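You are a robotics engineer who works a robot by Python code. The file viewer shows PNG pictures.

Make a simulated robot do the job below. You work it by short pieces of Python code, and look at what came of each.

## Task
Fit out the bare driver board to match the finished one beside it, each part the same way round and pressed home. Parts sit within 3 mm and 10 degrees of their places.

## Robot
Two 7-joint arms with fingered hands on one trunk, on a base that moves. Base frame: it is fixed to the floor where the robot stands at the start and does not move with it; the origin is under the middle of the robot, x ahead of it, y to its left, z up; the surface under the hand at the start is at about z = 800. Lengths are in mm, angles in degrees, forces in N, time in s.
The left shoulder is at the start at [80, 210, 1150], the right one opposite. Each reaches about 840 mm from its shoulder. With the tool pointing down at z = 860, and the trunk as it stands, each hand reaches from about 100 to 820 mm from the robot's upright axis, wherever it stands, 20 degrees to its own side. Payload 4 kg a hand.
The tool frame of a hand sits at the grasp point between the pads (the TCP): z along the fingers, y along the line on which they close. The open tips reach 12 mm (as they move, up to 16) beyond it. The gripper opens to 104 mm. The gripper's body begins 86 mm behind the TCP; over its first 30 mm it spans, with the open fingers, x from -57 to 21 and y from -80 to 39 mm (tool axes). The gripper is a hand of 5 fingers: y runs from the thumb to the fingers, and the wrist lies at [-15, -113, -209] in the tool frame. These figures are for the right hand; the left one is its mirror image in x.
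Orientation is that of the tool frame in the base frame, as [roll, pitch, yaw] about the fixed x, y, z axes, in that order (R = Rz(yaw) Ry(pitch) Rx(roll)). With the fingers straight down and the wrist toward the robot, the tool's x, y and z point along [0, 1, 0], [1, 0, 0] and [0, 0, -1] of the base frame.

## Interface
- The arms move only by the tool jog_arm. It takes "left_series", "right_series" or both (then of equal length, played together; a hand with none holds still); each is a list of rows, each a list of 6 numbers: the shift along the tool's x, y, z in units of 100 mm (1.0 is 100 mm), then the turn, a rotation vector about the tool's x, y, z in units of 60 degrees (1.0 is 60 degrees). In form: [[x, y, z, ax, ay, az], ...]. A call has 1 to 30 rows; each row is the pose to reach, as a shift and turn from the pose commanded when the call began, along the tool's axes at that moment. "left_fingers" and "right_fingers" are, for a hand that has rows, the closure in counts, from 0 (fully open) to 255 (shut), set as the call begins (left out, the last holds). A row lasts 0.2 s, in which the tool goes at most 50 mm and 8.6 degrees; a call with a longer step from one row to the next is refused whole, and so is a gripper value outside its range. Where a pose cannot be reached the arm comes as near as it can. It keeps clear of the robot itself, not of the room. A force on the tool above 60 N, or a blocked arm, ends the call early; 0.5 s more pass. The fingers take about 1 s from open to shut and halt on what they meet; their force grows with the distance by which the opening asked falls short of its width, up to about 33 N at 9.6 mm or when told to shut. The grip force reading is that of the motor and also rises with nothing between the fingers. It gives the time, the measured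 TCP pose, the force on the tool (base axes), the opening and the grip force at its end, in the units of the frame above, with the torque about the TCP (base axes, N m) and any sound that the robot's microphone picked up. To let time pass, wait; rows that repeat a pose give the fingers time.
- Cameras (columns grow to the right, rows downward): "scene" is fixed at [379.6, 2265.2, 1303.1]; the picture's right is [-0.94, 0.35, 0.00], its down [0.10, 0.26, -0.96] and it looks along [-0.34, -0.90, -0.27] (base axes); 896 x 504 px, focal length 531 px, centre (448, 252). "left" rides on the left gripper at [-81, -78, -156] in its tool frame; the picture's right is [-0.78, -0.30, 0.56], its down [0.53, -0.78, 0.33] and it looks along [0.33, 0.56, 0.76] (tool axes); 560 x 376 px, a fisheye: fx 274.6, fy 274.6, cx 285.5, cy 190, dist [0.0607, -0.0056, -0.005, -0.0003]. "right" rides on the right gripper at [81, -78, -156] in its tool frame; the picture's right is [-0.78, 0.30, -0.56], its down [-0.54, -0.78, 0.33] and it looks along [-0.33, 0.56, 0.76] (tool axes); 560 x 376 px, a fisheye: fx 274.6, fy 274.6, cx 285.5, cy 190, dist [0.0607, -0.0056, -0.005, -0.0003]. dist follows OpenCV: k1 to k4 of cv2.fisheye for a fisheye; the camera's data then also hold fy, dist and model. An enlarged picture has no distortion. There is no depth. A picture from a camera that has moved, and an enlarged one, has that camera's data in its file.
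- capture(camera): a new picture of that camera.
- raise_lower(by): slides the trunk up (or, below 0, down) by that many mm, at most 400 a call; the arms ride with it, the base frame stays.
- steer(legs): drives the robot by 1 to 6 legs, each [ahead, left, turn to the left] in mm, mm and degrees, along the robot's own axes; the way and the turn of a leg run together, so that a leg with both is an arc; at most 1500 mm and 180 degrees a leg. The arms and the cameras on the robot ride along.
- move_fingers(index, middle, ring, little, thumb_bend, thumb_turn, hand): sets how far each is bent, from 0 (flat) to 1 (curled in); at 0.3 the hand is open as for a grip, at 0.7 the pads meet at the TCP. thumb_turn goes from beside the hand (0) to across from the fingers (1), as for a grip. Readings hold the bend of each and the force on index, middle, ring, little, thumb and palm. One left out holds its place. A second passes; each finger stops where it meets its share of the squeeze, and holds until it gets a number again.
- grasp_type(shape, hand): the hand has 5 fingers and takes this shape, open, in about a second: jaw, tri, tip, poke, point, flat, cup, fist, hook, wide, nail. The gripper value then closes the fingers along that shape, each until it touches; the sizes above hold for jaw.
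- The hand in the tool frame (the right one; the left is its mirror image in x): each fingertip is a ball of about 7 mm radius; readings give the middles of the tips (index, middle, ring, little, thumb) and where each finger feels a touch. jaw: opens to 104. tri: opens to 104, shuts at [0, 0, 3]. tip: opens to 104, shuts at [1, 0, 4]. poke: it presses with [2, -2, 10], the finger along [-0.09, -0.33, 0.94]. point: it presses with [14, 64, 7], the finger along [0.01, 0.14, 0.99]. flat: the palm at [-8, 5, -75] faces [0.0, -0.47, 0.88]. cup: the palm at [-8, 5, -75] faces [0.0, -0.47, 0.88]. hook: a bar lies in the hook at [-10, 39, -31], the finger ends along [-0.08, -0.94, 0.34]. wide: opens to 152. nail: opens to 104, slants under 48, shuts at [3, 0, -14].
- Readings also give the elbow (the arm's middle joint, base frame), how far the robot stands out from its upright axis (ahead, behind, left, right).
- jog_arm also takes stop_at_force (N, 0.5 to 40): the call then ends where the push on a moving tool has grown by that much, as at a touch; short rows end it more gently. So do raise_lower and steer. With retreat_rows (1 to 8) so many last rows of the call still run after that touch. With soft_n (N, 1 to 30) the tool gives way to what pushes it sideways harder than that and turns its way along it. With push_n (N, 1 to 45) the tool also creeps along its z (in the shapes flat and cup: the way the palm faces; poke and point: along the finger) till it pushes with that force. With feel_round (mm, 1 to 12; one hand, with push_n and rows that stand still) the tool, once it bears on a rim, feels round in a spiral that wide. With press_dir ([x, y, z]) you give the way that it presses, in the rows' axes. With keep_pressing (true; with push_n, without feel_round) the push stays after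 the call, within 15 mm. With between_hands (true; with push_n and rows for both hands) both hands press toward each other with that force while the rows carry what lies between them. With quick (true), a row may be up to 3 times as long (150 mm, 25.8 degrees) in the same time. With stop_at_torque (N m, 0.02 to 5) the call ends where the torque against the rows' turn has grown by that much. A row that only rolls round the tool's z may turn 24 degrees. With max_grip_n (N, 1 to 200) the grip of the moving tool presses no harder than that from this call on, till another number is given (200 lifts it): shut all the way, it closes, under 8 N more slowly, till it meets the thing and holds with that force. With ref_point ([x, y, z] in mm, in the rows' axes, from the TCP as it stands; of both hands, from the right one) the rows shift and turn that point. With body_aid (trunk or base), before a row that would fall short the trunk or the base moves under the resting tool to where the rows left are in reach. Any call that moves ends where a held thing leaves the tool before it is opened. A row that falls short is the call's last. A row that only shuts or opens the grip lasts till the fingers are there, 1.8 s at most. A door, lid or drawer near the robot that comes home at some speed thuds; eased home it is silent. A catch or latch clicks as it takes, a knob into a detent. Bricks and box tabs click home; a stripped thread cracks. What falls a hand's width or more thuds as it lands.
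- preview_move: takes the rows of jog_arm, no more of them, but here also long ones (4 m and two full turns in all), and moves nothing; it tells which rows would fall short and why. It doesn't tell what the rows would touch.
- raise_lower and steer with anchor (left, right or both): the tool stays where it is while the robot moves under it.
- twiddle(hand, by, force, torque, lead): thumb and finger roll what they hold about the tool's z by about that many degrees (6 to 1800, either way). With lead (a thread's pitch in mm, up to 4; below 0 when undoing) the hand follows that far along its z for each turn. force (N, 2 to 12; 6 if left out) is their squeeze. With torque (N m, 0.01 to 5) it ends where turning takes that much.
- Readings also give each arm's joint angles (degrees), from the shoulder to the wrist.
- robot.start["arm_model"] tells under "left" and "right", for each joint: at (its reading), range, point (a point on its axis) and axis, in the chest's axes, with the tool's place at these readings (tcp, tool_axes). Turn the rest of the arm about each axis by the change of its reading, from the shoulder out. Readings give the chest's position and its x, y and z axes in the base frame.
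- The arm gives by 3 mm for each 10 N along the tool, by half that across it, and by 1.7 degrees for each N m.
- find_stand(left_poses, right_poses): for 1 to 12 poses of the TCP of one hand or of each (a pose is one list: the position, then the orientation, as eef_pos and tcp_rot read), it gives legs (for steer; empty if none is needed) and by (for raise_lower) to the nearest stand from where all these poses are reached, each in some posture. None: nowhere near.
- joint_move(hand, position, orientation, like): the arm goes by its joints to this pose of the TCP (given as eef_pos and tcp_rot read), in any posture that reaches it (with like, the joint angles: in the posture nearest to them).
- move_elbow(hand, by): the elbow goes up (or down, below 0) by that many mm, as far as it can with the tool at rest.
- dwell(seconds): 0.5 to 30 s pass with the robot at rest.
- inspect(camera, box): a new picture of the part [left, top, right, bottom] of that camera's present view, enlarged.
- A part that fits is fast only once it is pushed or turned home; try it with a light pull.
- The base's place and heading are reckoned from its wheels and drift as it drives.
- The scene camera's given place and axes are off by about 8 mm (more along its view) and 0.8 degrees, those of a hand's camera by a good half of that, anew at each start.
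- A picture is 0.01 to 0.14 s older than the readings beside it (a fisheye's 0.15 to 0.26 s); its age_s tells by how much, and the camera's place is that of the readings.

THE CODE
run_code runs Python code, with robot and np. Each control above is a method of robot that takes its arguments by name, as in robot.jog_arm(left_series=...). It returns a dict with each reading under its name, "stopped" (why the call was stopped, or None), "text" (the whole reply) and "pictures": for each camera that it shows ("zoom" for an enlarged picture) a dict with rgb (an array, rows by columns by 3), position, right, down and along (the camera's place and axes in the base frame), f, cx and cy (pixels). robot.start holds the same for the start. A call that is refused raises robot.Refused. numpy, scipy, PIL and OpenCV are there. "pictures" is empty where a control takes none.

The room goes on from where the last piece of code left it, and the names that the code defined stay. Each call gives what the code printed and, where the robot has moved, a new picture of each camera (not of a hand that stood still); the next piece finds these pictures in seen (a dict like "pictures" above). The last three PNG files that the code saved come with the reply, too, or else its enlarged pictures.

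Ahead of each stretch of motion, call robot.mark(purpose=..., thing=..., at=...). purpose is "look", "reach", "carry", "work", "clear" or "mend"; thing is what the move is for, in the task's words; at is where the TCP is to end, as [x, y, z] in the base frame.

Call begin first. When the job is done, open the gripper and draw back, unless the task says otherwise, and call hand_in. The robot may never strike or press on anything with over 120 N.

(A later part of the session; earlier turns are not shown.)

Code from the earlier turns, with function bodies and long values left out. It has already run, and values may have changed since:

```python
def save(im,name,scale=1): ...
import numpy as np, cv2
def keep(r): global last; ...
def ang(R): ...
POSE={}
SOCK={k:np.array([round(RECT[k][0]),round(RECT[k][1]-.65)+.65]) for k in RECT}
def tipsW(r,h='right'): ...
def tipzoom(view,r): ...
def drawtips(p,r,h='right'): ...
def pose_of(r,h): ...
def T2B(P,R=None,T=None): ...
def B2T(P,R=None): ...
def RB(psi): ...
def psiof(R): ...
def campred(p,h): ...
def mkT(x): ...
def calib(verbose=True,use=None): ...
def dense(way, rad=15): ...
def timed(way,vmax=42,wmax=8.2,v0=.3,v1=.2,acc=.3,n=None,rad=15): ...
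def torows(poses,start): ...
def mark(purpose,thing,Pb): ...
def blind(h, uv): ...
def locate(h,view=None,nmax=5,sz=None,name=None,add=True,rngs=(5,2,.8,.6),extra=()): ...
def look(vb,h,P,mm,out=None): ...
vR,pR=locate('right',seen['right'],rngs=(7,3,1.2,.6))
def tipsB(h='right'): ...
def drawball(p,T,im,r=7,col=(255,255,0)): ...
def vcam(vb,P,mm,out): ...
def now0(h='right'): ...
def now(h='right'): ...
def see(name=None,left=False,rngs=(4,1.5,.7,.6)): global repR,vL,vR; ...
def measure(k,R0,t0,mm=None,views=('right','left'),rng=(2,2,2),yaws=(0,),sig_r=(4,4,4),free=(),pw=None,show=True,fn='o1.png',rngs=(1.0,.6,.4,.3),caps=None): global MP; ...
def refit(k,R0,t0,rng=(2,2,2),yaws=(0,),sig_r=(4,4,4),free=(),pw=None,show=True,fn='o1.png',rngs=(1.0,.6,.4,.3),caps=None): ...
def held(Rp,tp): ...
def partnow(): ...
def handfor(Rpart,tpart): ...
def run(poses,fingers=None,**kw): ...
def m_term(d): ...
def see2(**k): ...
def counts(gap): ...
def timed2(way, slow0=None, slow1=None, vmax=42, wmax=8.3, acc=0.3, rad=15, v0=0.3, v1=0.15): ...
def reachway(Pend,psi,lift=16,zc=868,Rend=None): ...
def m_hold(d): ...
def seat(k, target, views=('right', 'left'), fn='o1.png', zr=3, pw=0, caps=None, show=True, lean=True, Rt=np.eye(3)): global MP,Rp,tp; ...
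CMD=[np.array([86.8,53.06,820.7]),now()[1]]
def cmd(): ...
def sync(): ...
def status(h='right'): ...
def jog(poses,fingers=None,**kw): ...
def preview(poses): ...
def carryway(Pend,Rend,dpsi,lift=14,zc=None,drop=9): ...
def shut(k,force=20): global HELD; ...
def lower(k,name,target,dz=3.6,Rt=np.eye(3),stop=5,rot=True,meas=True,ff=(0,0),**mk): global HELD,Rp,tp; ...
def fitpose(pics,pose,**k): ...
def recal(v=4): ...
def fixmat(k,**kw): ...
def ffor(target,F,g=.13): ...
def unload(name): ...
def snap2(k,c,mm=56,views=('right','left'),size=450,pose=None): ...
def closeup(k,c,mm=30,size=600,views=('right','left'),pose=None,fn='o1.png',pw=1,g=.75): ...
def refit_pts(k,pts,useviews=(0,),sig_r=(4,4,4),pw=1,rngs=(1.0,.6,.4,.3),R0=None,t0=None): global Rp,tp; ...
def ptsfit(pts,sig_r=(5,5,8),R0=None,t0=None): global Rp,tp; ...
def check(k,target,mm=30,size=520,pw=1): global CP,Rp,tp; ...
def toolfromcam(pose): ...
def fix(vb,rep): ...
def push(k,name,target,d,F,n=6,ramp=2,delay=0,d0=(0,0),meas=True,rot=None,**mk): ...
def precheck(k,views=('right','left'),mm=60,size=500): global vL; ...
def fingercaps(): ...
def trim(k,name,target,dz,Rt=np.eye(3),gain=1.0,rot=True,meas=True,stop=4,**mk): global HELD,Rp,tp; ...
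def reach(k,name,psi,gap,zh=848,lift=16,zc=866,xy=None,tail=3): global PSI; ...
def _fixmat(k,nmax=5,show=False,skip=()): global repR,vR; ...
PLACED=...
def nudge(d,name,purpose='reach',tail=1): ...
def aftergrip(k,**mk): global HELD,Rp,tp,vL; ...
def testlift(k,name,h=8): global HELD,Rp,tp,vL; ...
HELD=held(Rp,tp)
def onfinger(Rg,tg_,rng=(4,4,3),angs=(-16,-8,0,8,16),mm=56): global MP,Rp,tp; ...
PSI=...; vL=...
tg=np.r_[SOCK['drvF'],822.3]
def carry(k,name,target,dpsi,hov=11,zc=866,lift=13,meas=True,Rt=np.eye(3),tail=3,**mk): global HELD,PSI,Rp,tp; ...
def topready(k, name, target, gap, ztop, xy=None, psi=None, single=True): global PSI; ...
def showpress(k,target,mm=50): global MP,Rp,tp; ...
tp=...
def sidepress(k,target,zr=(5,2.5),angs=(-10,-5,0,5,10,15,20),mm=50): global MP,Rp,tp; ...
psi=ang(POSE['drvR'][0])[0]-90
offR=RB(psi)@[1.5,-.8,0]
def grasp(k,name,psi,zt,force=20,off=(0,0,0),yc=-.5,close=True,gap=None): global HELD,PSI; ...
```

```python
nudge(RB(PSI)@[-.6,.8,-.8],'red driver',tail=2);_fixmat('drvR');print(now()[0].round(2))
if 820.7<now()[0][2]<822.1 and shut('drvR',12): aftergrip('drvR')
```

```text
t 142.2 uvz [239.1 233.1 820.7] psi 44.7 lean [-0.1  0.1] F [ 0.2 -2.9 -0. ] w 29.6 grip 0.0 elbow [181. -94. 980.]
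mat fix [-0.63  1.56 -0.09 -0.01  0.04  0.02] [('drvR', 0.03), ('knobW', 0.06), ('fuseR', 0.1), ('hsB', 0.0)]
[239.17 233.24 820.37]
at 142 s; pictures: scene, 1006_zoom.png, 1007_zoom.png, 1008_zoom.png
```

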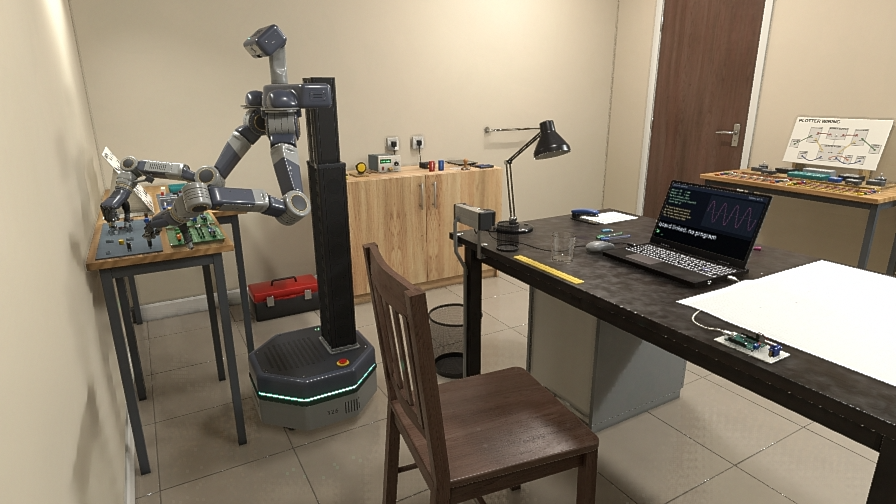

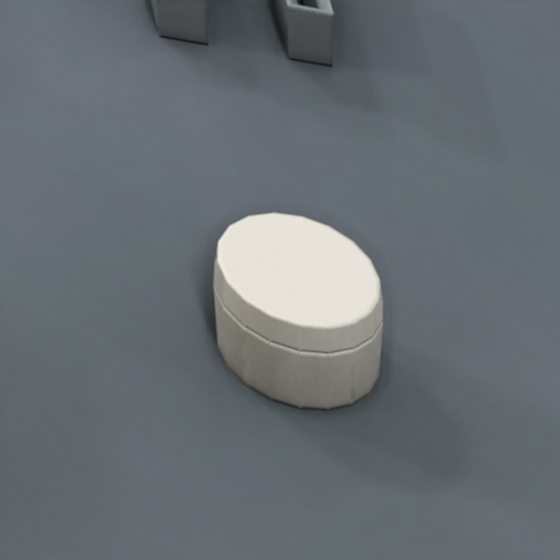

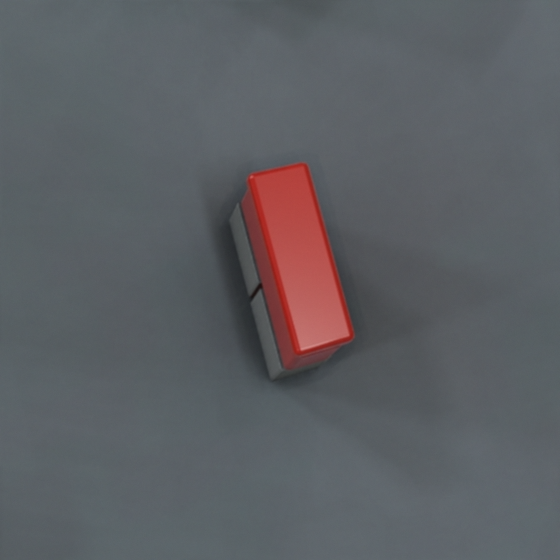

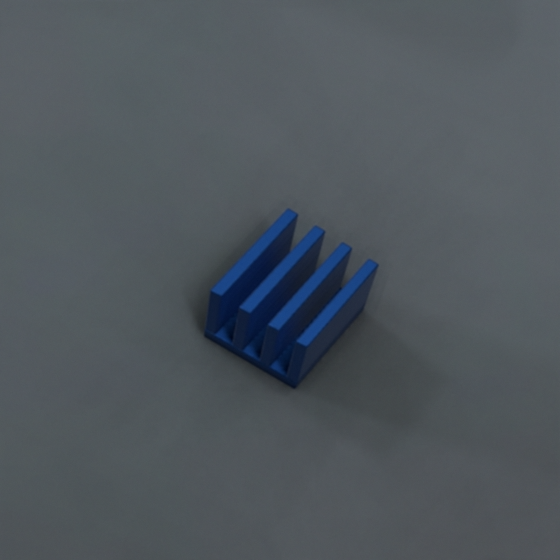

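```python
import inspect as _i
status()
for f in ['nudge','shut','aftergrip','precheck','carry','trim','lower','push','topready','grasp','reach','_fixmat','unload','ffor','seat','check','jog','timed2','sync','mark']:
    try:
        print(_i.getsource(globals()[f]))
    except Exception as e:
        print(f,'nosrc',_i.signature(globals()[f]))
```

```text
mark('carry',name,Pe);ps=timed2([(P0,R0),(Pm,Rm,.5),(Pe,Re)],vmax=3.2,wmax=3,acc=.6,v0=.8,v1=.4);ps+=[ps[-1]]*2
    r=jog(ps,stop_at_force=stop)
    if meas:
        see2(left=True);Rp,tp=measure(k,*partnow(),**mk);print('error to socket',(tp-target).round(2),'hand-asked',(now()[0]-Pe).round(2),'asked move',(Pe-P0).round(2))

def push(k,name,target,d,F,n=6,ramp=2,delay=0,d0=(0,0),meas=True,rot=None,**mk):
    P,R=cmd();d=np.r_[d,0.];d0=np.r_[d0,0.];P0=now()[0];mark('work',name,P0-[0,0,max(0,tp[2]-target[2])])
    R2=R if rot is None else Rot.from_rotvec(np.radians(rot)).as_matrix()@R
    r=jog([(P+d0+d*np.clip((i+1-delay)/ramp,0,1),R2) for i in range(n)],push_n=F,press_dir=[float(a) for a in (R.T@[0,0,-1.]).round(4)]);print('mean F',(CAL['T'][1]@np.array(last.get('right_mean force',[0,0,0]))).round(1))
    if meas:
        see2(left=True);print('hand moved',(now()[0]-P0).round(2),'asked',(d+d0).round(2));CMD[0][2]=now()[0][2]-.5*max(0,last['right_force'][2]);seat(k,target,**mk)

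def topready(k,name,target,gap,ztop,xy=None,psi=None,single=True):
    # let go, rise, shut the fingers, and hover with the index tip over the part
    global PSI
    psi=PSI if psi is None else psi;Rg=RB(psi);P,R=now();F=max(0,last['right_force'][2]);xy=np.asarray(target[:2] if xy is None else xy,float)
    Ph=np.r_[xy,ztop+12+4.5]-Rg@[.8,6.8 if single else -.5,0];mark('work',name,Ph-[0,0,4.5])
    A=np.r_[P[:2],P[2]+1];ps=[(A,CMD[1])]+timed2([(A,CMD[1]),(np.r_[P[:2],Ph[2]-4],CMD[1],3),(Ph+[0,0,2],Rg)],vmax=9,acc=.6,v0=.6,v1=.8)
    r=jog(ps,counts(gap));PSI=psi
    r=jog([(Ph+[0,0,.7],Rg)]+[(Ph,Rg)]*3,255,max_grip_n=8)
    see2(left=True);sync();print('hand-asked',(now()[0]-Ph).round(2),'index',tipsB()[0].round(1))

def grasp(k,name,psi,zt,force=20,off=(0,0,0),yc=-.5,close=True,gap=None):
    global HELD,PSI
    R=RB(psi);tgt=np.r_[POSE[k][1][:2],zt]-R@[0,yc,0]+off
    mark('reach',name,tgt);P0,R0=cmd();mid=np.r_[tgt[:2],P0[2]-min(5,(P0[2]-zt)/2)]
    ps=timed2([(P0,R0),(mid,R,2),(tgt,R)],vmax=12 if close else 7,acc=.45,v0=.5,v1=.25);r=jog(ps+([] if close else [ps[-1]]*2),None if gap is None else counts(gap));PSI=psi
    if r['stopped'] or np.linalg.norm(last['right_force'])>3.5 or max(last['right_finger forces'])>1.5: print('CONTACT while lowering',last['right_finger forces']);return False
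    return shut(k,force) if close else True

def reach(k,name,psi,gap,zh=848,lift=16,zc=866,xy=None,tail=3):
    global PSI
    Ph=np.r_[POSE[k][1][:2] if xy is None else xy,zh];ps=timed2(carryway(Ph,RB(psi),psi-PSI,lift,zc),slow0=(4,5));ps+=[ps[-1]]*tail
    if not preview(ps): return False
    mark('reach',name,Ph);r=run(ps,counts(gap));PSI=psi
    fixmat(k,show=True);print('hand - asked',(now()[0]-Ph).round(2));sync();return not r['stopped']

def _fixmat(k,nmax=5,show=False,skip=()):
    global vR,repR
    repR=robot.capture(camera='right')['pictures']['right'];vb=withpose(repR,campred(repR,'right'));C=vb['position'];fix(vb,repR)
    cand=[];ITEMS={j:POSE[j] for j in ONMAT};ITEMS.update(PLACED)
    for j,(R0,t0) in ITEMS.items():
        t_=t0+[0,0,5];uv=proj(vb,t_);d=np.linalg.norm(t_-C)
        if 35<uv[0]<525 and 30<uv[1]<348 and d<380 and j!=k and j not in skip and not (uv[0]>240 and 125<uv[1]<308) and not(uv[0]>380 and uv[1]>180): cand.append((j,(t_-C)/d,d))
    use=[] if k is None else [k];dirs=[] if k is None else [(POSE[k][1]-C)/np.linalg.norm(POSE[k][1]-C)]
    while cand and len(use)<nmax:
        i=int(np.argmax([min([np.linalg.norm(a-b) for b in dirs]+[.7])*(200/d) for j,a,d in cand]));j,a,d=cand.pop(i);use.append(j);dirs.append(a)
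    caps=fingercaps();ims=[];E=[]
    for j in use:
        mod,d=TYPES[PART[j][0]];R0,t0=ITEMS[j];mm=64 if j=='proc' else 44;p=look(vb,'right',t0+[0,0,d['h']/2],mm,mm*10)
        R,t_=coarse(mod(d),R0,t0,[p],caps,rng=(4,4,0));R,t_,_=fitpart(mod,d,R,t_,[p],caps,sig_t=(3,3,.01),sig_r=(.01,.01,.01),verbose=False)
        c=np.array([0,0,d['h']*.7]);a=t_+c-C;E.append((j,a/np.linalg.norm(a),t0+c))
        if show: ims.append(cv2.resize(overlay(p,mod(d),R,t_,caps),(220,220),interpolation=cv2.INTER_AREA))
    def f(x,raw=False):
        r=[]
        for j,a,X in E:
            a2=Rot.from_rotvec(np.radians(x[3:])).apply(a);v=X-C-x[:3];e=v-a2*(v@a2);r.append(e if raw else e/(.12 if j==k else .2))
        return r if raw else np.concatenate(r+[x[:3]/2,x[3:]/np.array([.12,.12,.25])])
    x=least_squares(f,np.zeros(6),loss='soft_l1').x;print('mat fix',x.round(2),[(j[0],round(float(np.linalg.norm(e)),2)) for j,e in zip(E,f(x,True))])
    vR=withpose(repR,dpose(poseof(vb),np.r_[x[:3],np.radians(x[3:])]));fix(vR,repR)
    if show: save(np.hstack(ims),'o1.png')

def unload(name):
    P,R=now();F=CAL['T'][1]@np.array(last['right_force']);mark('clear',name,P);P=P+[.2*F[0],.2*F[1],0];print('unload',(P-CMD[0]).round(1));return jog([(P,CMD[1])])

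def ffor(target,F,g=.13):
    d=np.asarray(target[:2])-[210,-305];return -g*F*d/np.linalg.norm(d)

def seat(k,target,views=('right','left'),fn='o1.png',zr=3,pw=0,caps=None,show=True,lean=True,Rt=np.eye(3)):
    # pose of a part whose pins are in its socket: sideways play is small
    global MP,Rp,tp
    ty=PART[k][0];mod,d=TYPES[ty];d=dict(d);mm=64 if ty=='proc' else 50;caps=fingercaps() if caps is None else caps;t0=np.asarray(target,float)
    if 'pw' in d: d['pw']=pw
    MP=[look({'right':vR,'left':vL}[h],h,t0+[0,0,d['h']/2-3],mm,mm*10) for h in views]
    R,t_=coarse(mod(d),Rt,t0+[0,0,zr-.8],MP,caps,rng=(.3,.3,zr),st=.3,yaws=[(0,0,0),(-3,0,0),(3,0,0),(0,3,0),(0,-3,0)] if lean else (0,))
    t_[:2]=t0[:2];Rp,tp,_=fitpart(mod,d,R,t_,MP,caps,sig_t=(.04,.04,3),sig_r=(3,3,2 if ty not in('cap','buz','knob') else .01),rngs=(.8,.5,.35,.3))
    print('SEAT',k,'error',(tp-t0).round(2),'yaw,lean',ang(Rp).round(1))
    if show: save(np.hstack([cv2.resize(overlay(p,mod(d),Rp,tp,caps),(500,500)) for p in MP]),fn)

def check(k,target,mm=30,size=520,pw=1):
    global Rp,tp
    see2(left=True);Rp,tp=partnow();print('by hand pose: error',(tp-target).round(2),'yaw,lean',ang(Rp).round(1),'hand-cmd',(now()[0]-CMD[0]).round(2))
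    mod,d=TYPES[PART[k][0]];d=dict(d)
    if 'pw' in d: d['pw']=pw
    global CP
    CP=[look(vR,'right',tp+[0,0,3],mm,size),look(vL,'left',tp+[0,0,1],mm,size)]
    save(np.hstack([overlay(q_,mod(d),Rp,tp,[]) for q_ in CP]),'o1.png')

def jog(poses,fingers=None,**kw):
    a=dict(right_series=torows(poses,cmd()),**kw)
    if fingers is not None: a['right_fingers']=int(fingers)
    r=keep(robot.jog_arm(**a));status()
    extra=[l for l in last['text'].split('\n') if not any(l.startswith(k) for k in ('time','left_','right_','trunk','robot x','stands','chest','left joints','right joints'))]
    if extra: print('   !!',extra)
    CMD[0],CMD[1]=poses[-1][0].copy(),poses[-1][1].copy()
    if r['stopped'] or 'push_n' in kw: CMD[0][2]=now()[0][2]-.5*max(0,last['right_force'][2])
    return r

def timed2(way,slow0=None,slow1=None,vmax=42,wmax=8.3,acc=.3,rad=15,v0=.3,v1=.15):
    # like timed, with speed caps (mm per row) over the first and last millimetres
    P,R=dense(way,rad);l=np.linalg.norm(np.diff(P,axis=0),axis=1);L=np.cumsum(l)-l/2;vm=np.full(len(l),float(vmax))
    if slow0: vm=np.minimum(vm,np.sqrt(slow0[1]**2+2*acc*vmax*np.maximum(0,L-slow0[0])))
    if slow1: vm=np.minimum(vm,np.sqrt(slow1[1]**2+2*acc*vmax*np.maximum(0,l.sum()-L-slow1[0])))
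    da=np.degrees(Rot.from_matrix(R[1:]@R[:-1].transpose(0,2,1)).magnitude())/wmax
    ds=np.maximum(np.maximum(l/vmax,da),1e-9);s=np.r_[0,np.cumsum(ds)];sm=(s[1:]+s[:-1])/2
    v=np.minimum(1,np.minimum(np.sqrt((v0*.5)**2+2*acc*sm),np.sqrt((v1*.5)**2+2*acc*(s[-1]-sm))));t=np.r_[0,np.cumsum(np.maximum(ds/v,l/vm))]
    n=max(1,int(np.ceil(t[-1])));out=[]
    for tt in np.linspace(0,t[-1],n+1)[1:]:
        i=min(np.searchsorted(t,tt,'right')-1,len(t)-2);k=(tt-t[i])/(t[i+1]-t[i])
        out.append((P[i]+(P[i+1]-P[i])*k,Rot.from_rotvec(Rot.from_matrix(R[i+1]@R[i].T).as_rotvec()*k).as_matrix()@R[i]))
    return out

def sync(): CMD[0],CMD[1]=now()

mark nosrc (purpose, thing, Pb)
at 142 s; pictures: none, as the robot has not moved
```

```python
status()
```

```text
t 142.2 uvz [239.2 233.2 820.4] psi 44.7 lean [0.2 0.1] F [ 0.2 -2.9 -0. ] w 29.6 grip 0.0 elbow [181. -94. 980.]
at 142 s; pictures: none, as the robot has not moved
```

```python
status();print(CMD[0].round(2),now()[0].round(2),PSI);print(tipsB().round(1));print(POSE['drvR'][1],ang(POSE['drvR'][0]))
p=robot.capture(camera='right')['pictures']['right']
from PIL import Image
save(cv2.resize(p['rgb'],None,fx=2,fy=2,interpolation=cv2.INTER_CUBIC),'o2.png')
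precheck('drvR')
```

```text
t 142.2 uvz [239.2 233.2 820.4] psi 44.7 lean [0.2 0.1] F [ 0.2 -2.9 -0. ] w 29.6 grip 0.0 elbow [181. -94. 980.]
[239.29 233.78 821.18] [239.17 233.24 820.37] 44.62435102288623
[[224.7 248.2 815.6]
 [248.4 236.3 868.8]
 [261.8 246.1 875.4]
 [270.7 253.1 881.2]
 [255.7 217.3 817.5]]
[240.26380601 234.1839331  814.6       ] [ 1.34624351e+02 -2.75803465e-03 -6.94152486e-03]
mat fix [-0.63  1.55 -0.09 -0.01  0.04  0.02] [('drvR', 0.03), ('knobW', 0.06), ('fuseR', 0.1), ('hsB', 0.0)]
hand-asked [-0.12 -0.53 -0.81] tips z [815.6 817.5]
at 142 s; pictures: o2.png, o1.png
```

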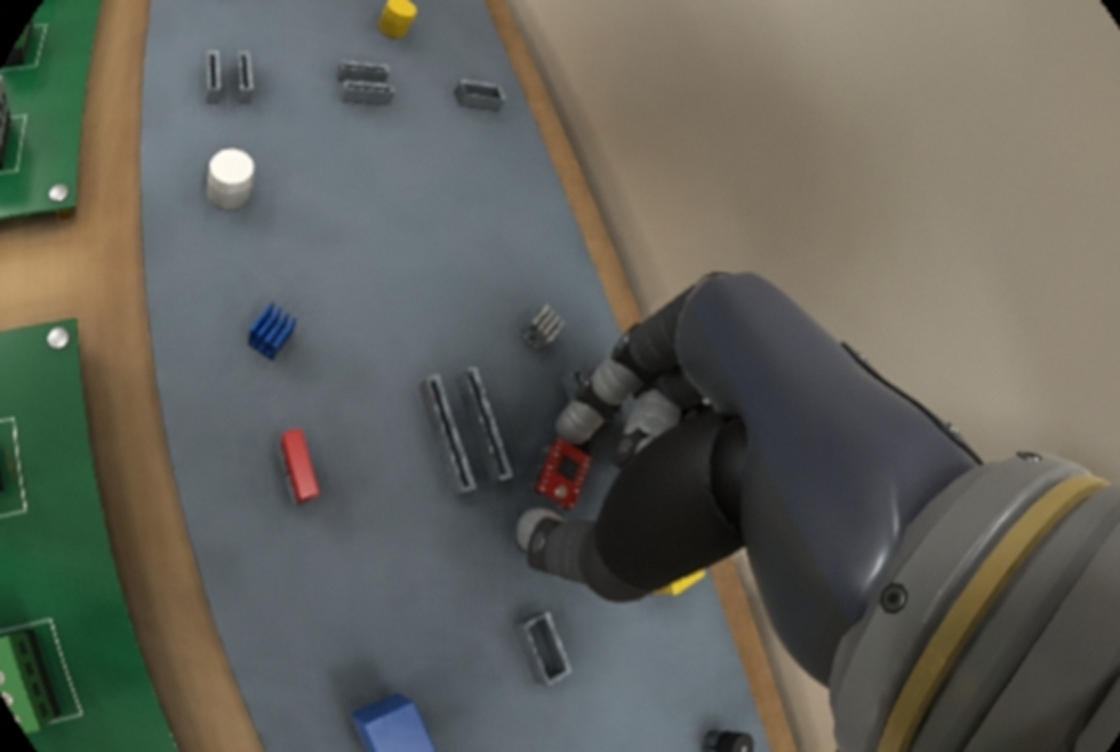

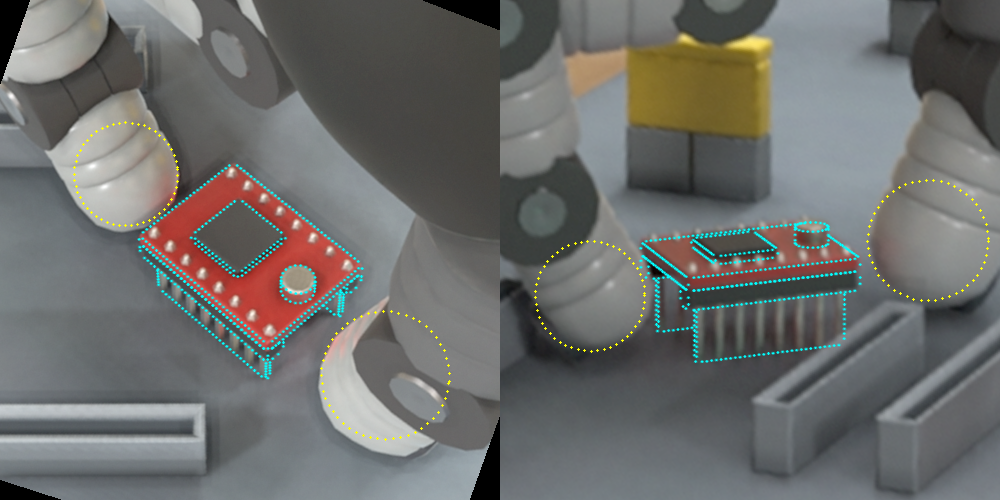

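```python
P=np.array([240.1,234.0,821.5]);mark('reach','red stepper driver',P)
print(counts(25),counts(29.6))
jog([(P,RB(PSI))]*4,counts(25));precheck('drvR')
```

```text
194 182
t 143.4 uvz [239.7 233.8 820.2] psi 44.3 lean [0.2 0. ] F [-0.2 -1.   0.3] w 26.5 grip 0.2 elbow [179. -95. 979.]
mat fix [-0.75 -0.73 -1.39 -0.02  0.07  0.13] [('drvR', 0.08), ('knobW', 0.17), ('fuseR', 0.79), ('hsB', 0.04)]
hand-asked [-0.97  0.45 -1.5 ] tips z [816.7 816.8]
at 143 s; pictures: scene, o1.png
```

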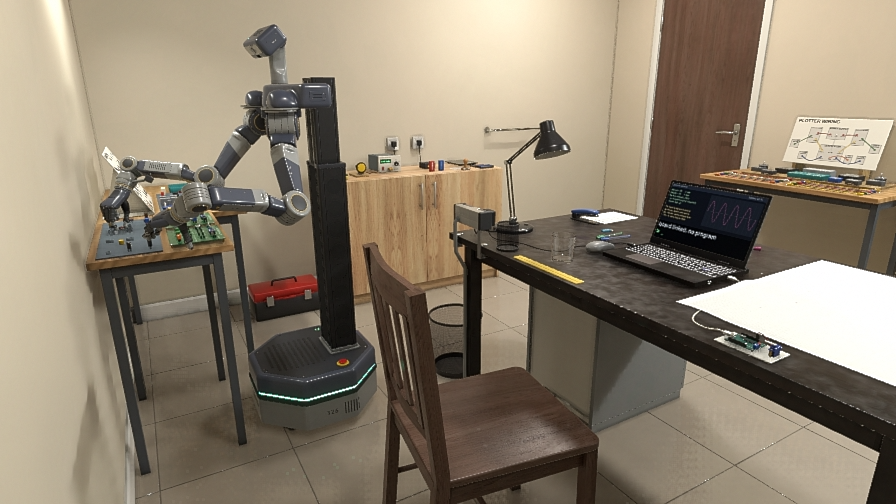

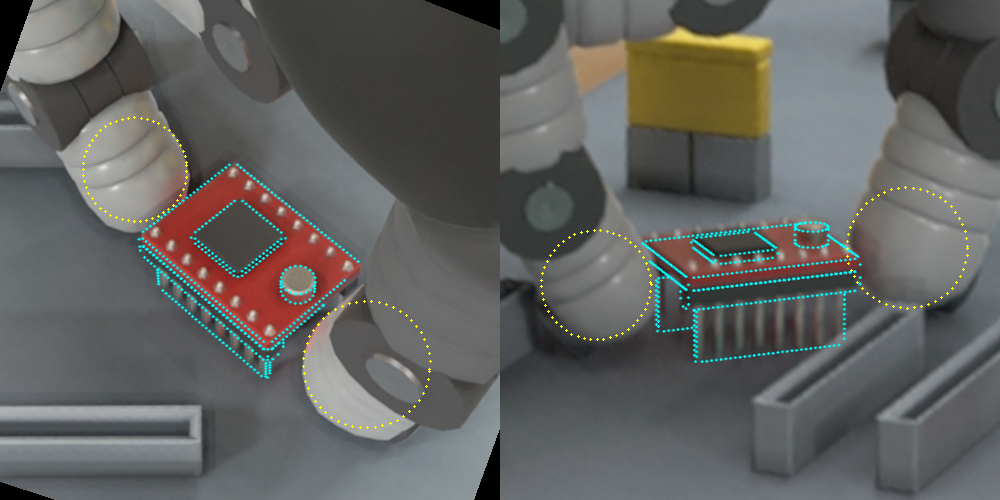

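```python
nudge([.7,-.4,1.3],'red stepper driver',tail=2);precheck('drvR');print(now()[0].round(2),last['right_finger forces'])
```

```text
t 144.4 uvz [239.  234.3 821.3] psi 44.6 lean [-0.  -0.2] F [-0.4  0.7  0.3] w 27.2 grip 0.1 elbow [179. -95. 979.]
mat fix [-1.03 -0.61 -0.62 -0.03  0.09  0.18] [('drvR', 0.06), ('knobW', 0.16), ('fuseR', 0.26), ('hsB', 0.07)]
hand-asked [-1.06 -0.1  -0.01] tips z [818.  818.1]
[238.78 233.95 821.29] [0.0, 0.1, 0.0, 0.1, 0.0, 0.0]
at 144 s; pictures: scene, o1.png
```

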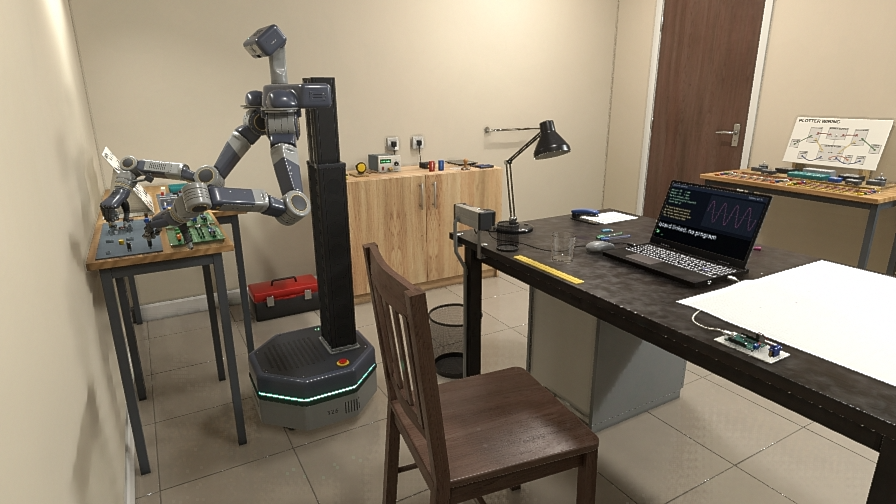

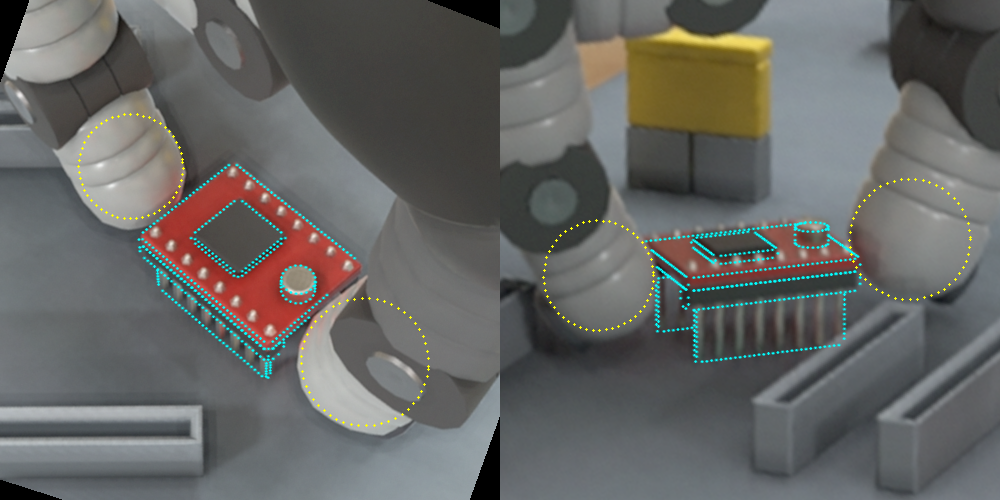

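```python
print(shut('drvR',12));aftergrip('drvR');print(now()[0].round(2),tipsB()[[0,4]].round(1))
```

```text
t 145.5 uvz [238.7 233.7 821.1] psi 44.5 lean [ 0. -0.] F [0.3 0.  0.5] w 19.2 grip 12.1 elbow [179. -95. 979.]
touch [[1.2, 12.4, 3.9], None, None, None, [-0.4, -10.0, 3.5]] tips [1.0, 16.3, 3.5] [0.4, -16.7, 3.5]
True
mat fix [-0.69 -0.47  0.51 -0.01  0.01  0.07] [('fuseR', 0.04), ('knobW', 0.04), ('hsB', 0.06)]
  fit n [277, 258] mad [0.05, 0.11] {}
drvR at [239.84 234.63 815.08] yaw,lean [ 1.3587e+02 -9.8000e-01  1.0000e-02] vs guess [-0.42  0.44 -0.32]
in hand [-0.73  0.29  7.25]
[239.51 233.91 822.33] [[227.4 244.9 818.8]
 [250.9 221.7 818.9]]
at 145 s; pictures: scene, right, o2.png
```

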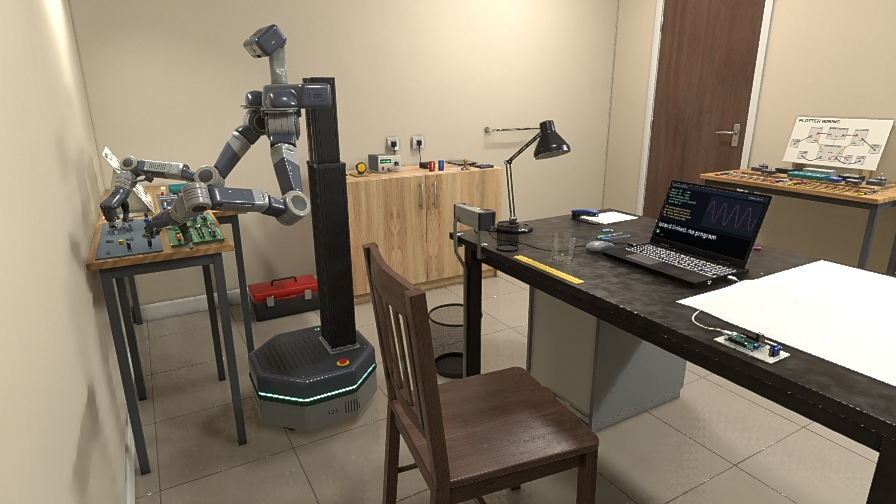

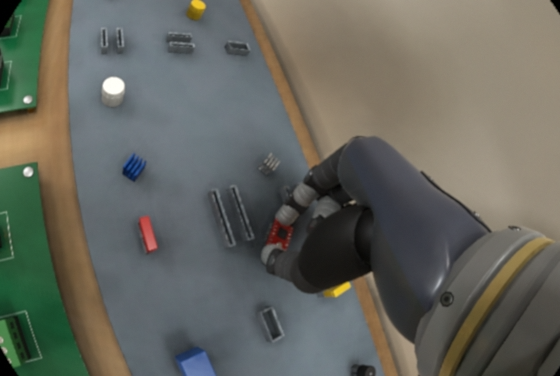

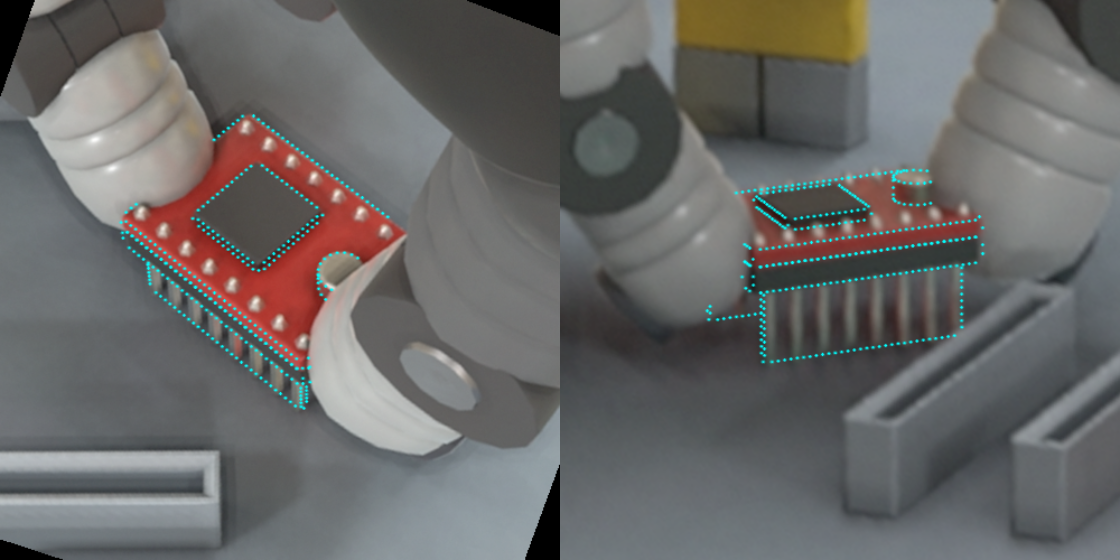

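```python
Pe,Re=handfor(np.eye(3),np.r_[SOCK['drvE'],822.3+11]);print(Pe,psiof(Re))
print(preview(timed2(carryway(Pe,Re,psiof(Re)-PSI,13,866))))
```

```text
[ 31.64568615 -17.69354547 840.55695514] -91.47697167380639
True
at 145 s; pictures: scene
```

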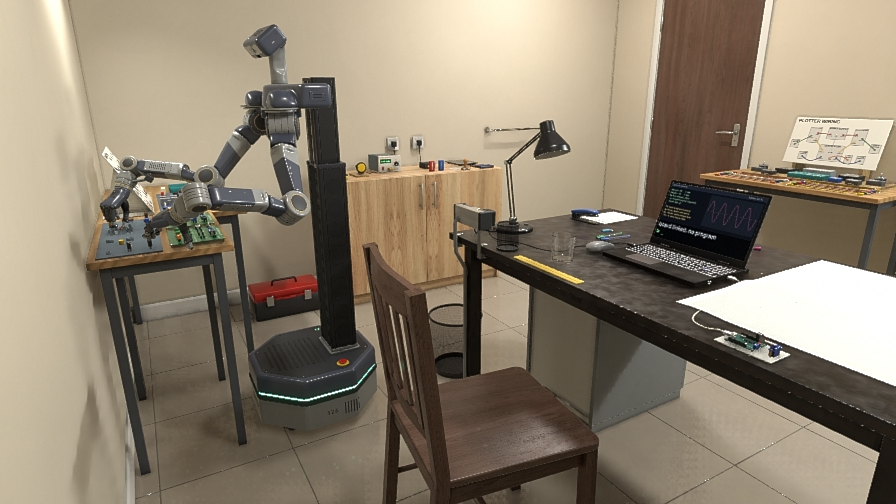

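```python
testlift('drvR','red stepper driver',8)
```

```text
t 146.8 uvz [239.9 234.2 830.5] psi 44.4 lean [ 0.  -0.1] F [ 0.   0.  -0.1] w 18.6 grip 12.1 elbow [180. -96. 982.]
[[-0.4, 12.4, 3.9], None, None, None, [0.1, -10.2, 3.1]]
mat fix [-0.55  0.41 -0.66  0.   -0.    0.04] [('fuseR', 0.02), ('knobW', 0.03), ('hsB', 0.03)]
  fit n [274, 261] mad [0.08, 0.1] {}
drvR at [240.76 233.52 823.06] yaw,lean [134.91  -1.09   0.28] vs guess [0.47 0.06 0.14]
in hand [-1.11  0.01  7.11] change [-0.38 -0.28 -0.14]
at 147 s; pictures: scene, right, o1.png
```

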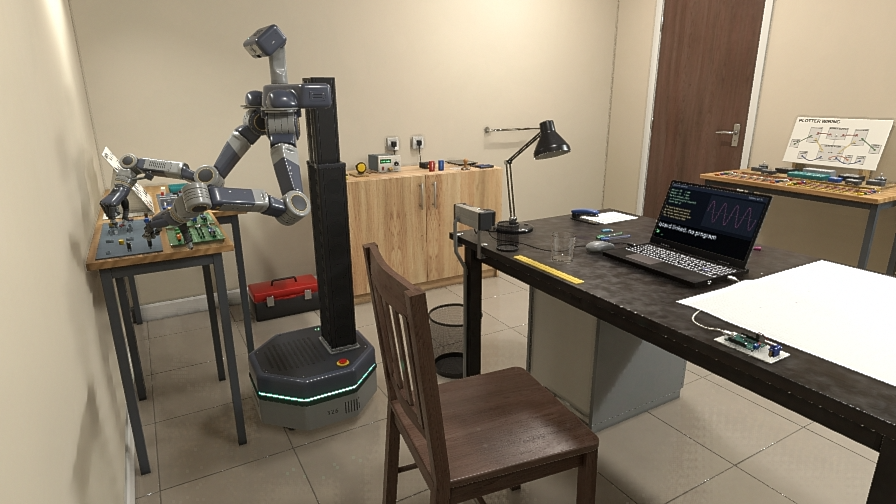

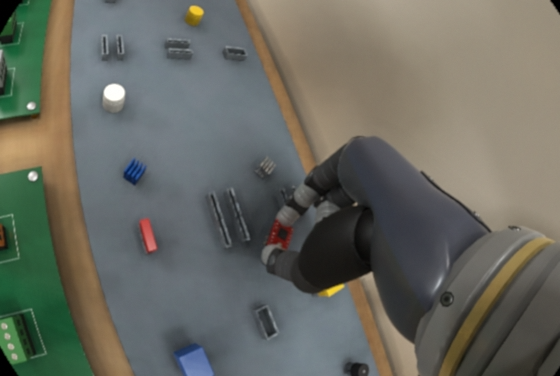

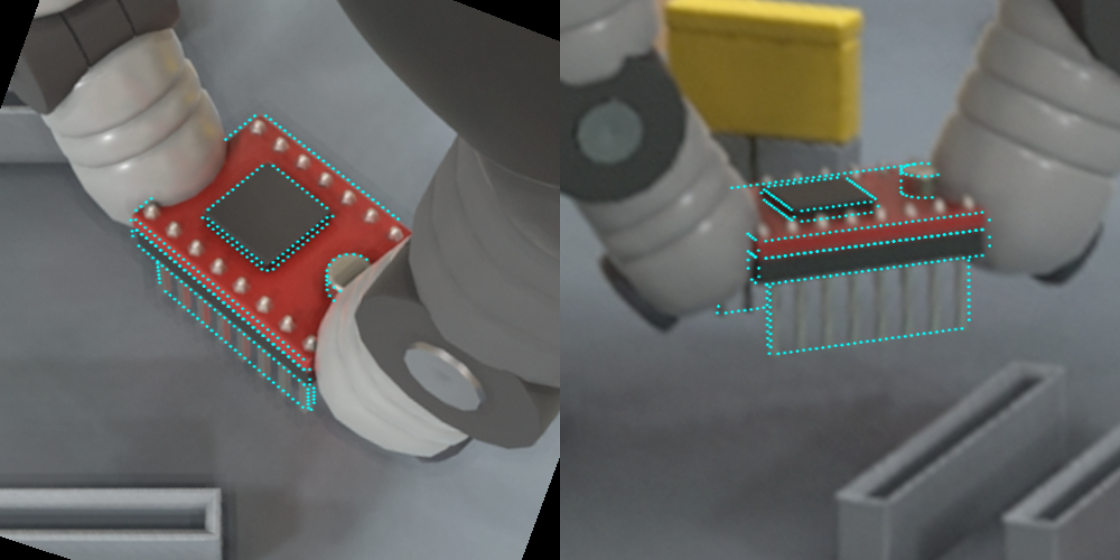

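```python
tg=np.r_[SOCK['drvE'],822.3]
carry('drvR','red stepper driver',tg,-134.9,hov=11,lift=8,pw=1)
```

```text
t 151.9 uvz [ 30.3 -17.6 840.5] psi -90.5 lean [0.7 0.7] F [ 0.1 -0.   0. ] w 18.6 grip 11.7 elbow [  -4. -322.  984.]
  fit n [278, 20] mad [0.04, 0.01] {}
drvR at [ 32.89 -20.17 831.25] yaw,lean [-0.23  0.97 -0.17] vs guess [ 0.59 -0.32 -1.38]
error to socket [ 0.89 -1.82  8.95] hand-asked [ 0.32 -1.52 -0.66] in hand [-1.44  0.59  8.49]
at 152 s; pictures: scene, right, o1.png
```

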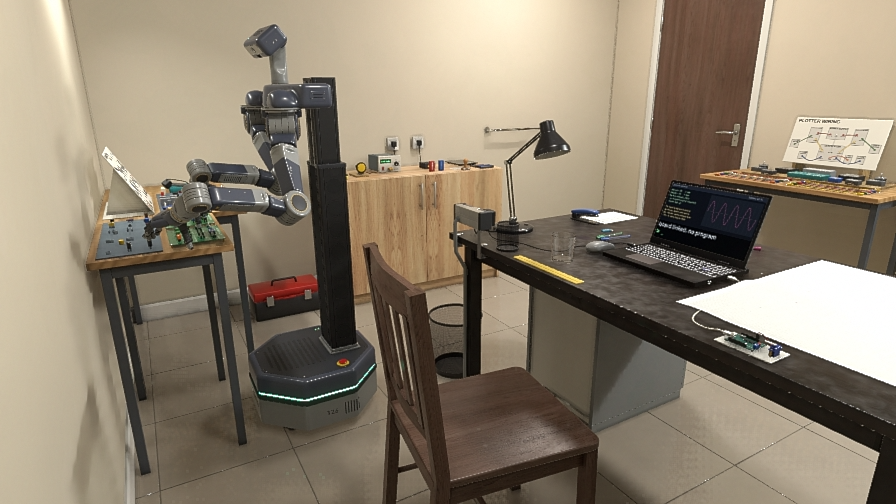

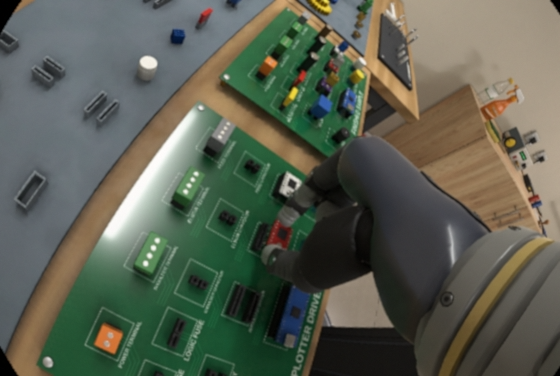

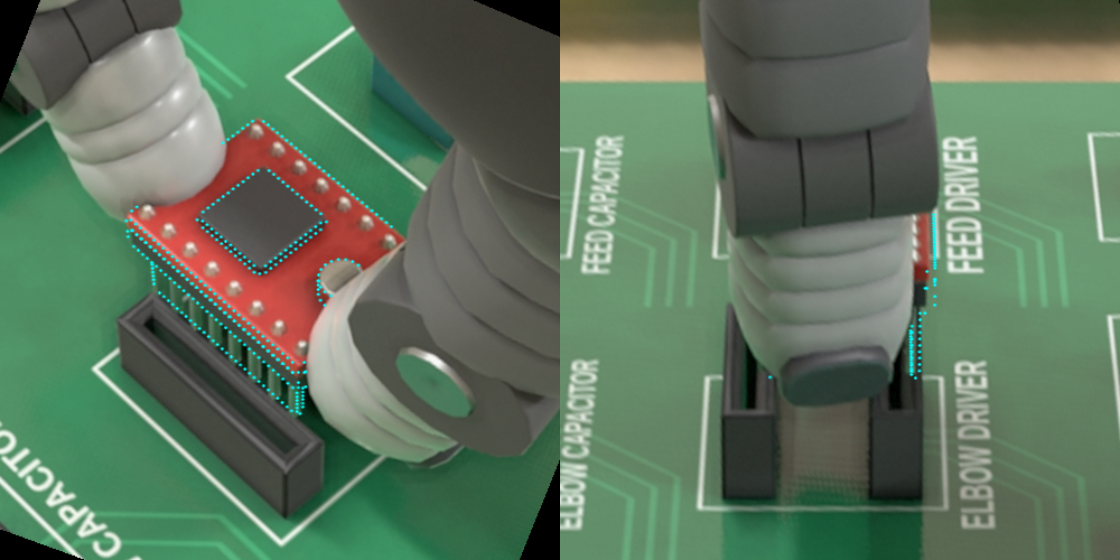

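```python
check('drvR',tg,mm=30,size=560)
save(np.hstack([q['rgb'] for q in CP]),'o2.png')
```

```text
by hand pose: error [ 0.3  -1.51 10.33] yaw,lean [ 0.   0.2 -0.1] hand-cmd [ 0. -0. -0.]
at 152 s; pictures: o1.png, o2.png
```

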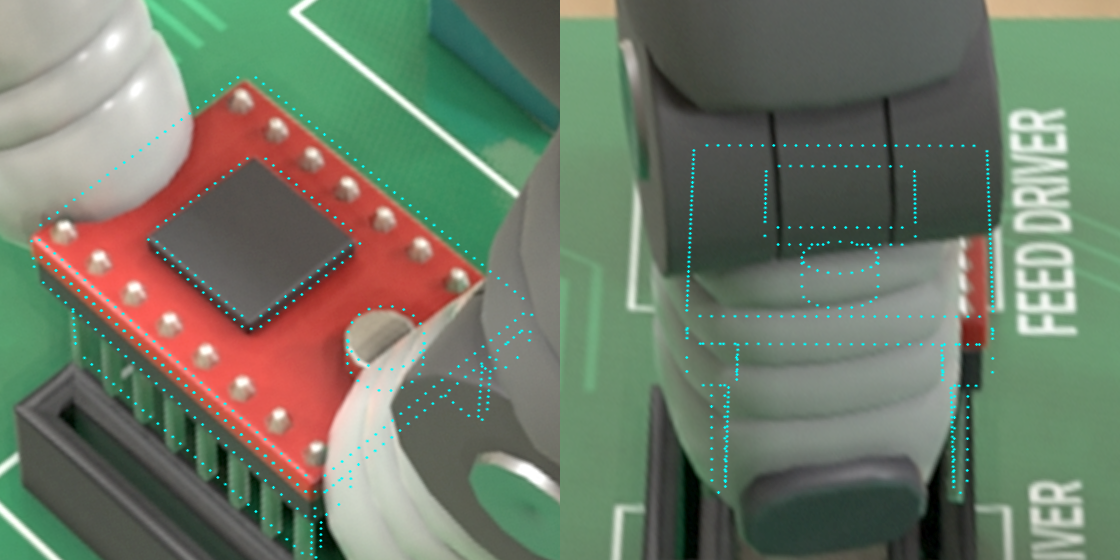

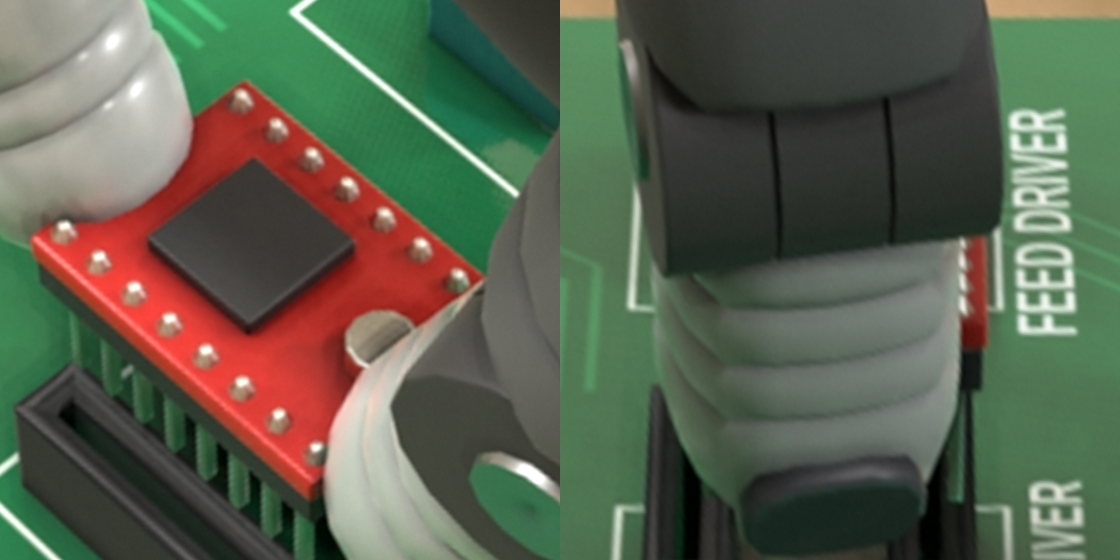

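```python
tp=tp+[-.15,.3,-.05]
trim('drvR','red stepper driver',tg,8.2,meas=False)
check('drvR',tg,mm=30,size=560)
```

```text
t 153.1 uvz [ 32.9 -17.1 836.7] psi -90.5 lean [0.6 0.8] F [ 0.3 -0.5  0.6] w 18.6 grip 11.5 elbow [ -15. -323.  992.]
by hand pose: error [0.75 0.57 8.68] yaw,lean [ 0.   0.2 -0.1] hand-cmd [0.77 0.56 0.48]
at 153 s; pictures: scene, o1.png
```

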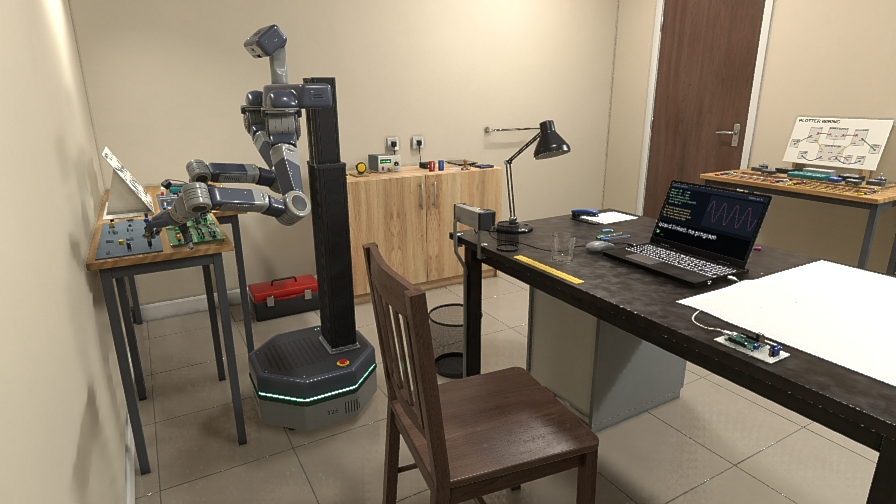

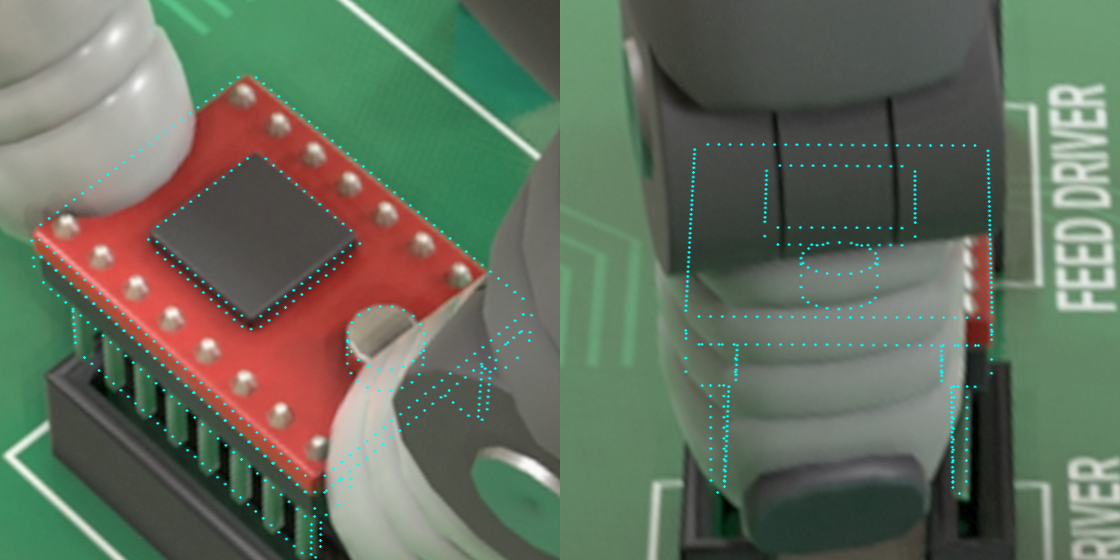

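```python
trim('drvR','red stepper driver',tg,6.0,meas=False,gain=.85,stop=2.5,rot=False)
check('drvR',tg,mm=30,size=560)
```

```text
t 154.3 uvz [ 31.1 -17.7 836.1] psi -90.5 lean [0.6 0.8] F [-1.   0.4  2.2] w 18.6 grip 12.5 elbow [ -12. -324.  990.]
by hand pose: error [ 0.25 -0.69  6.53] yaw,lean [ 0.1  0.2 -0.2] hand-cmd [ 0.14 -0.78  0.53]
at 154 s; pictures: scene, o1.png
```

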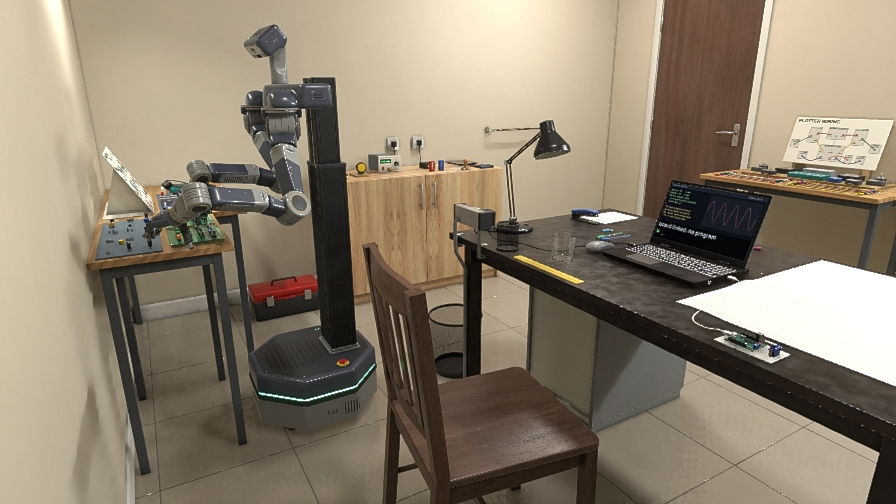

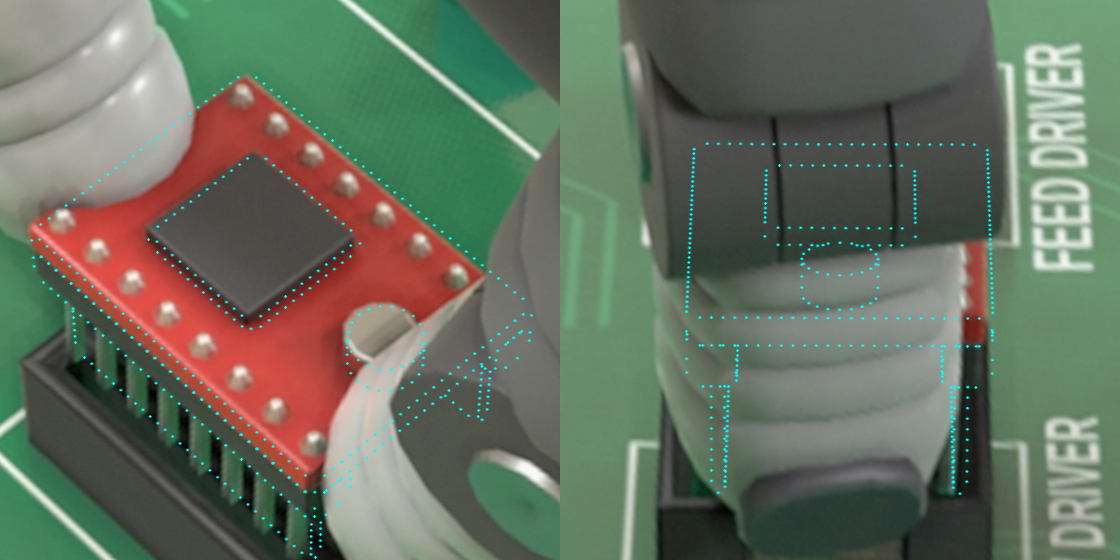

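```python
a=look(vR,'right',tg+[0,6.35,0],26,600);b=look(vL,'left',tg+[-9,0,0],22,600)
g=lambda im:(255*(im/255.)**.55).astype(np.uint8)
save(np.hstack([g(a['rgb']),g(b['rgb'])]),'o1.png')
```

```text
at 154 s; pictures: o1.png
```

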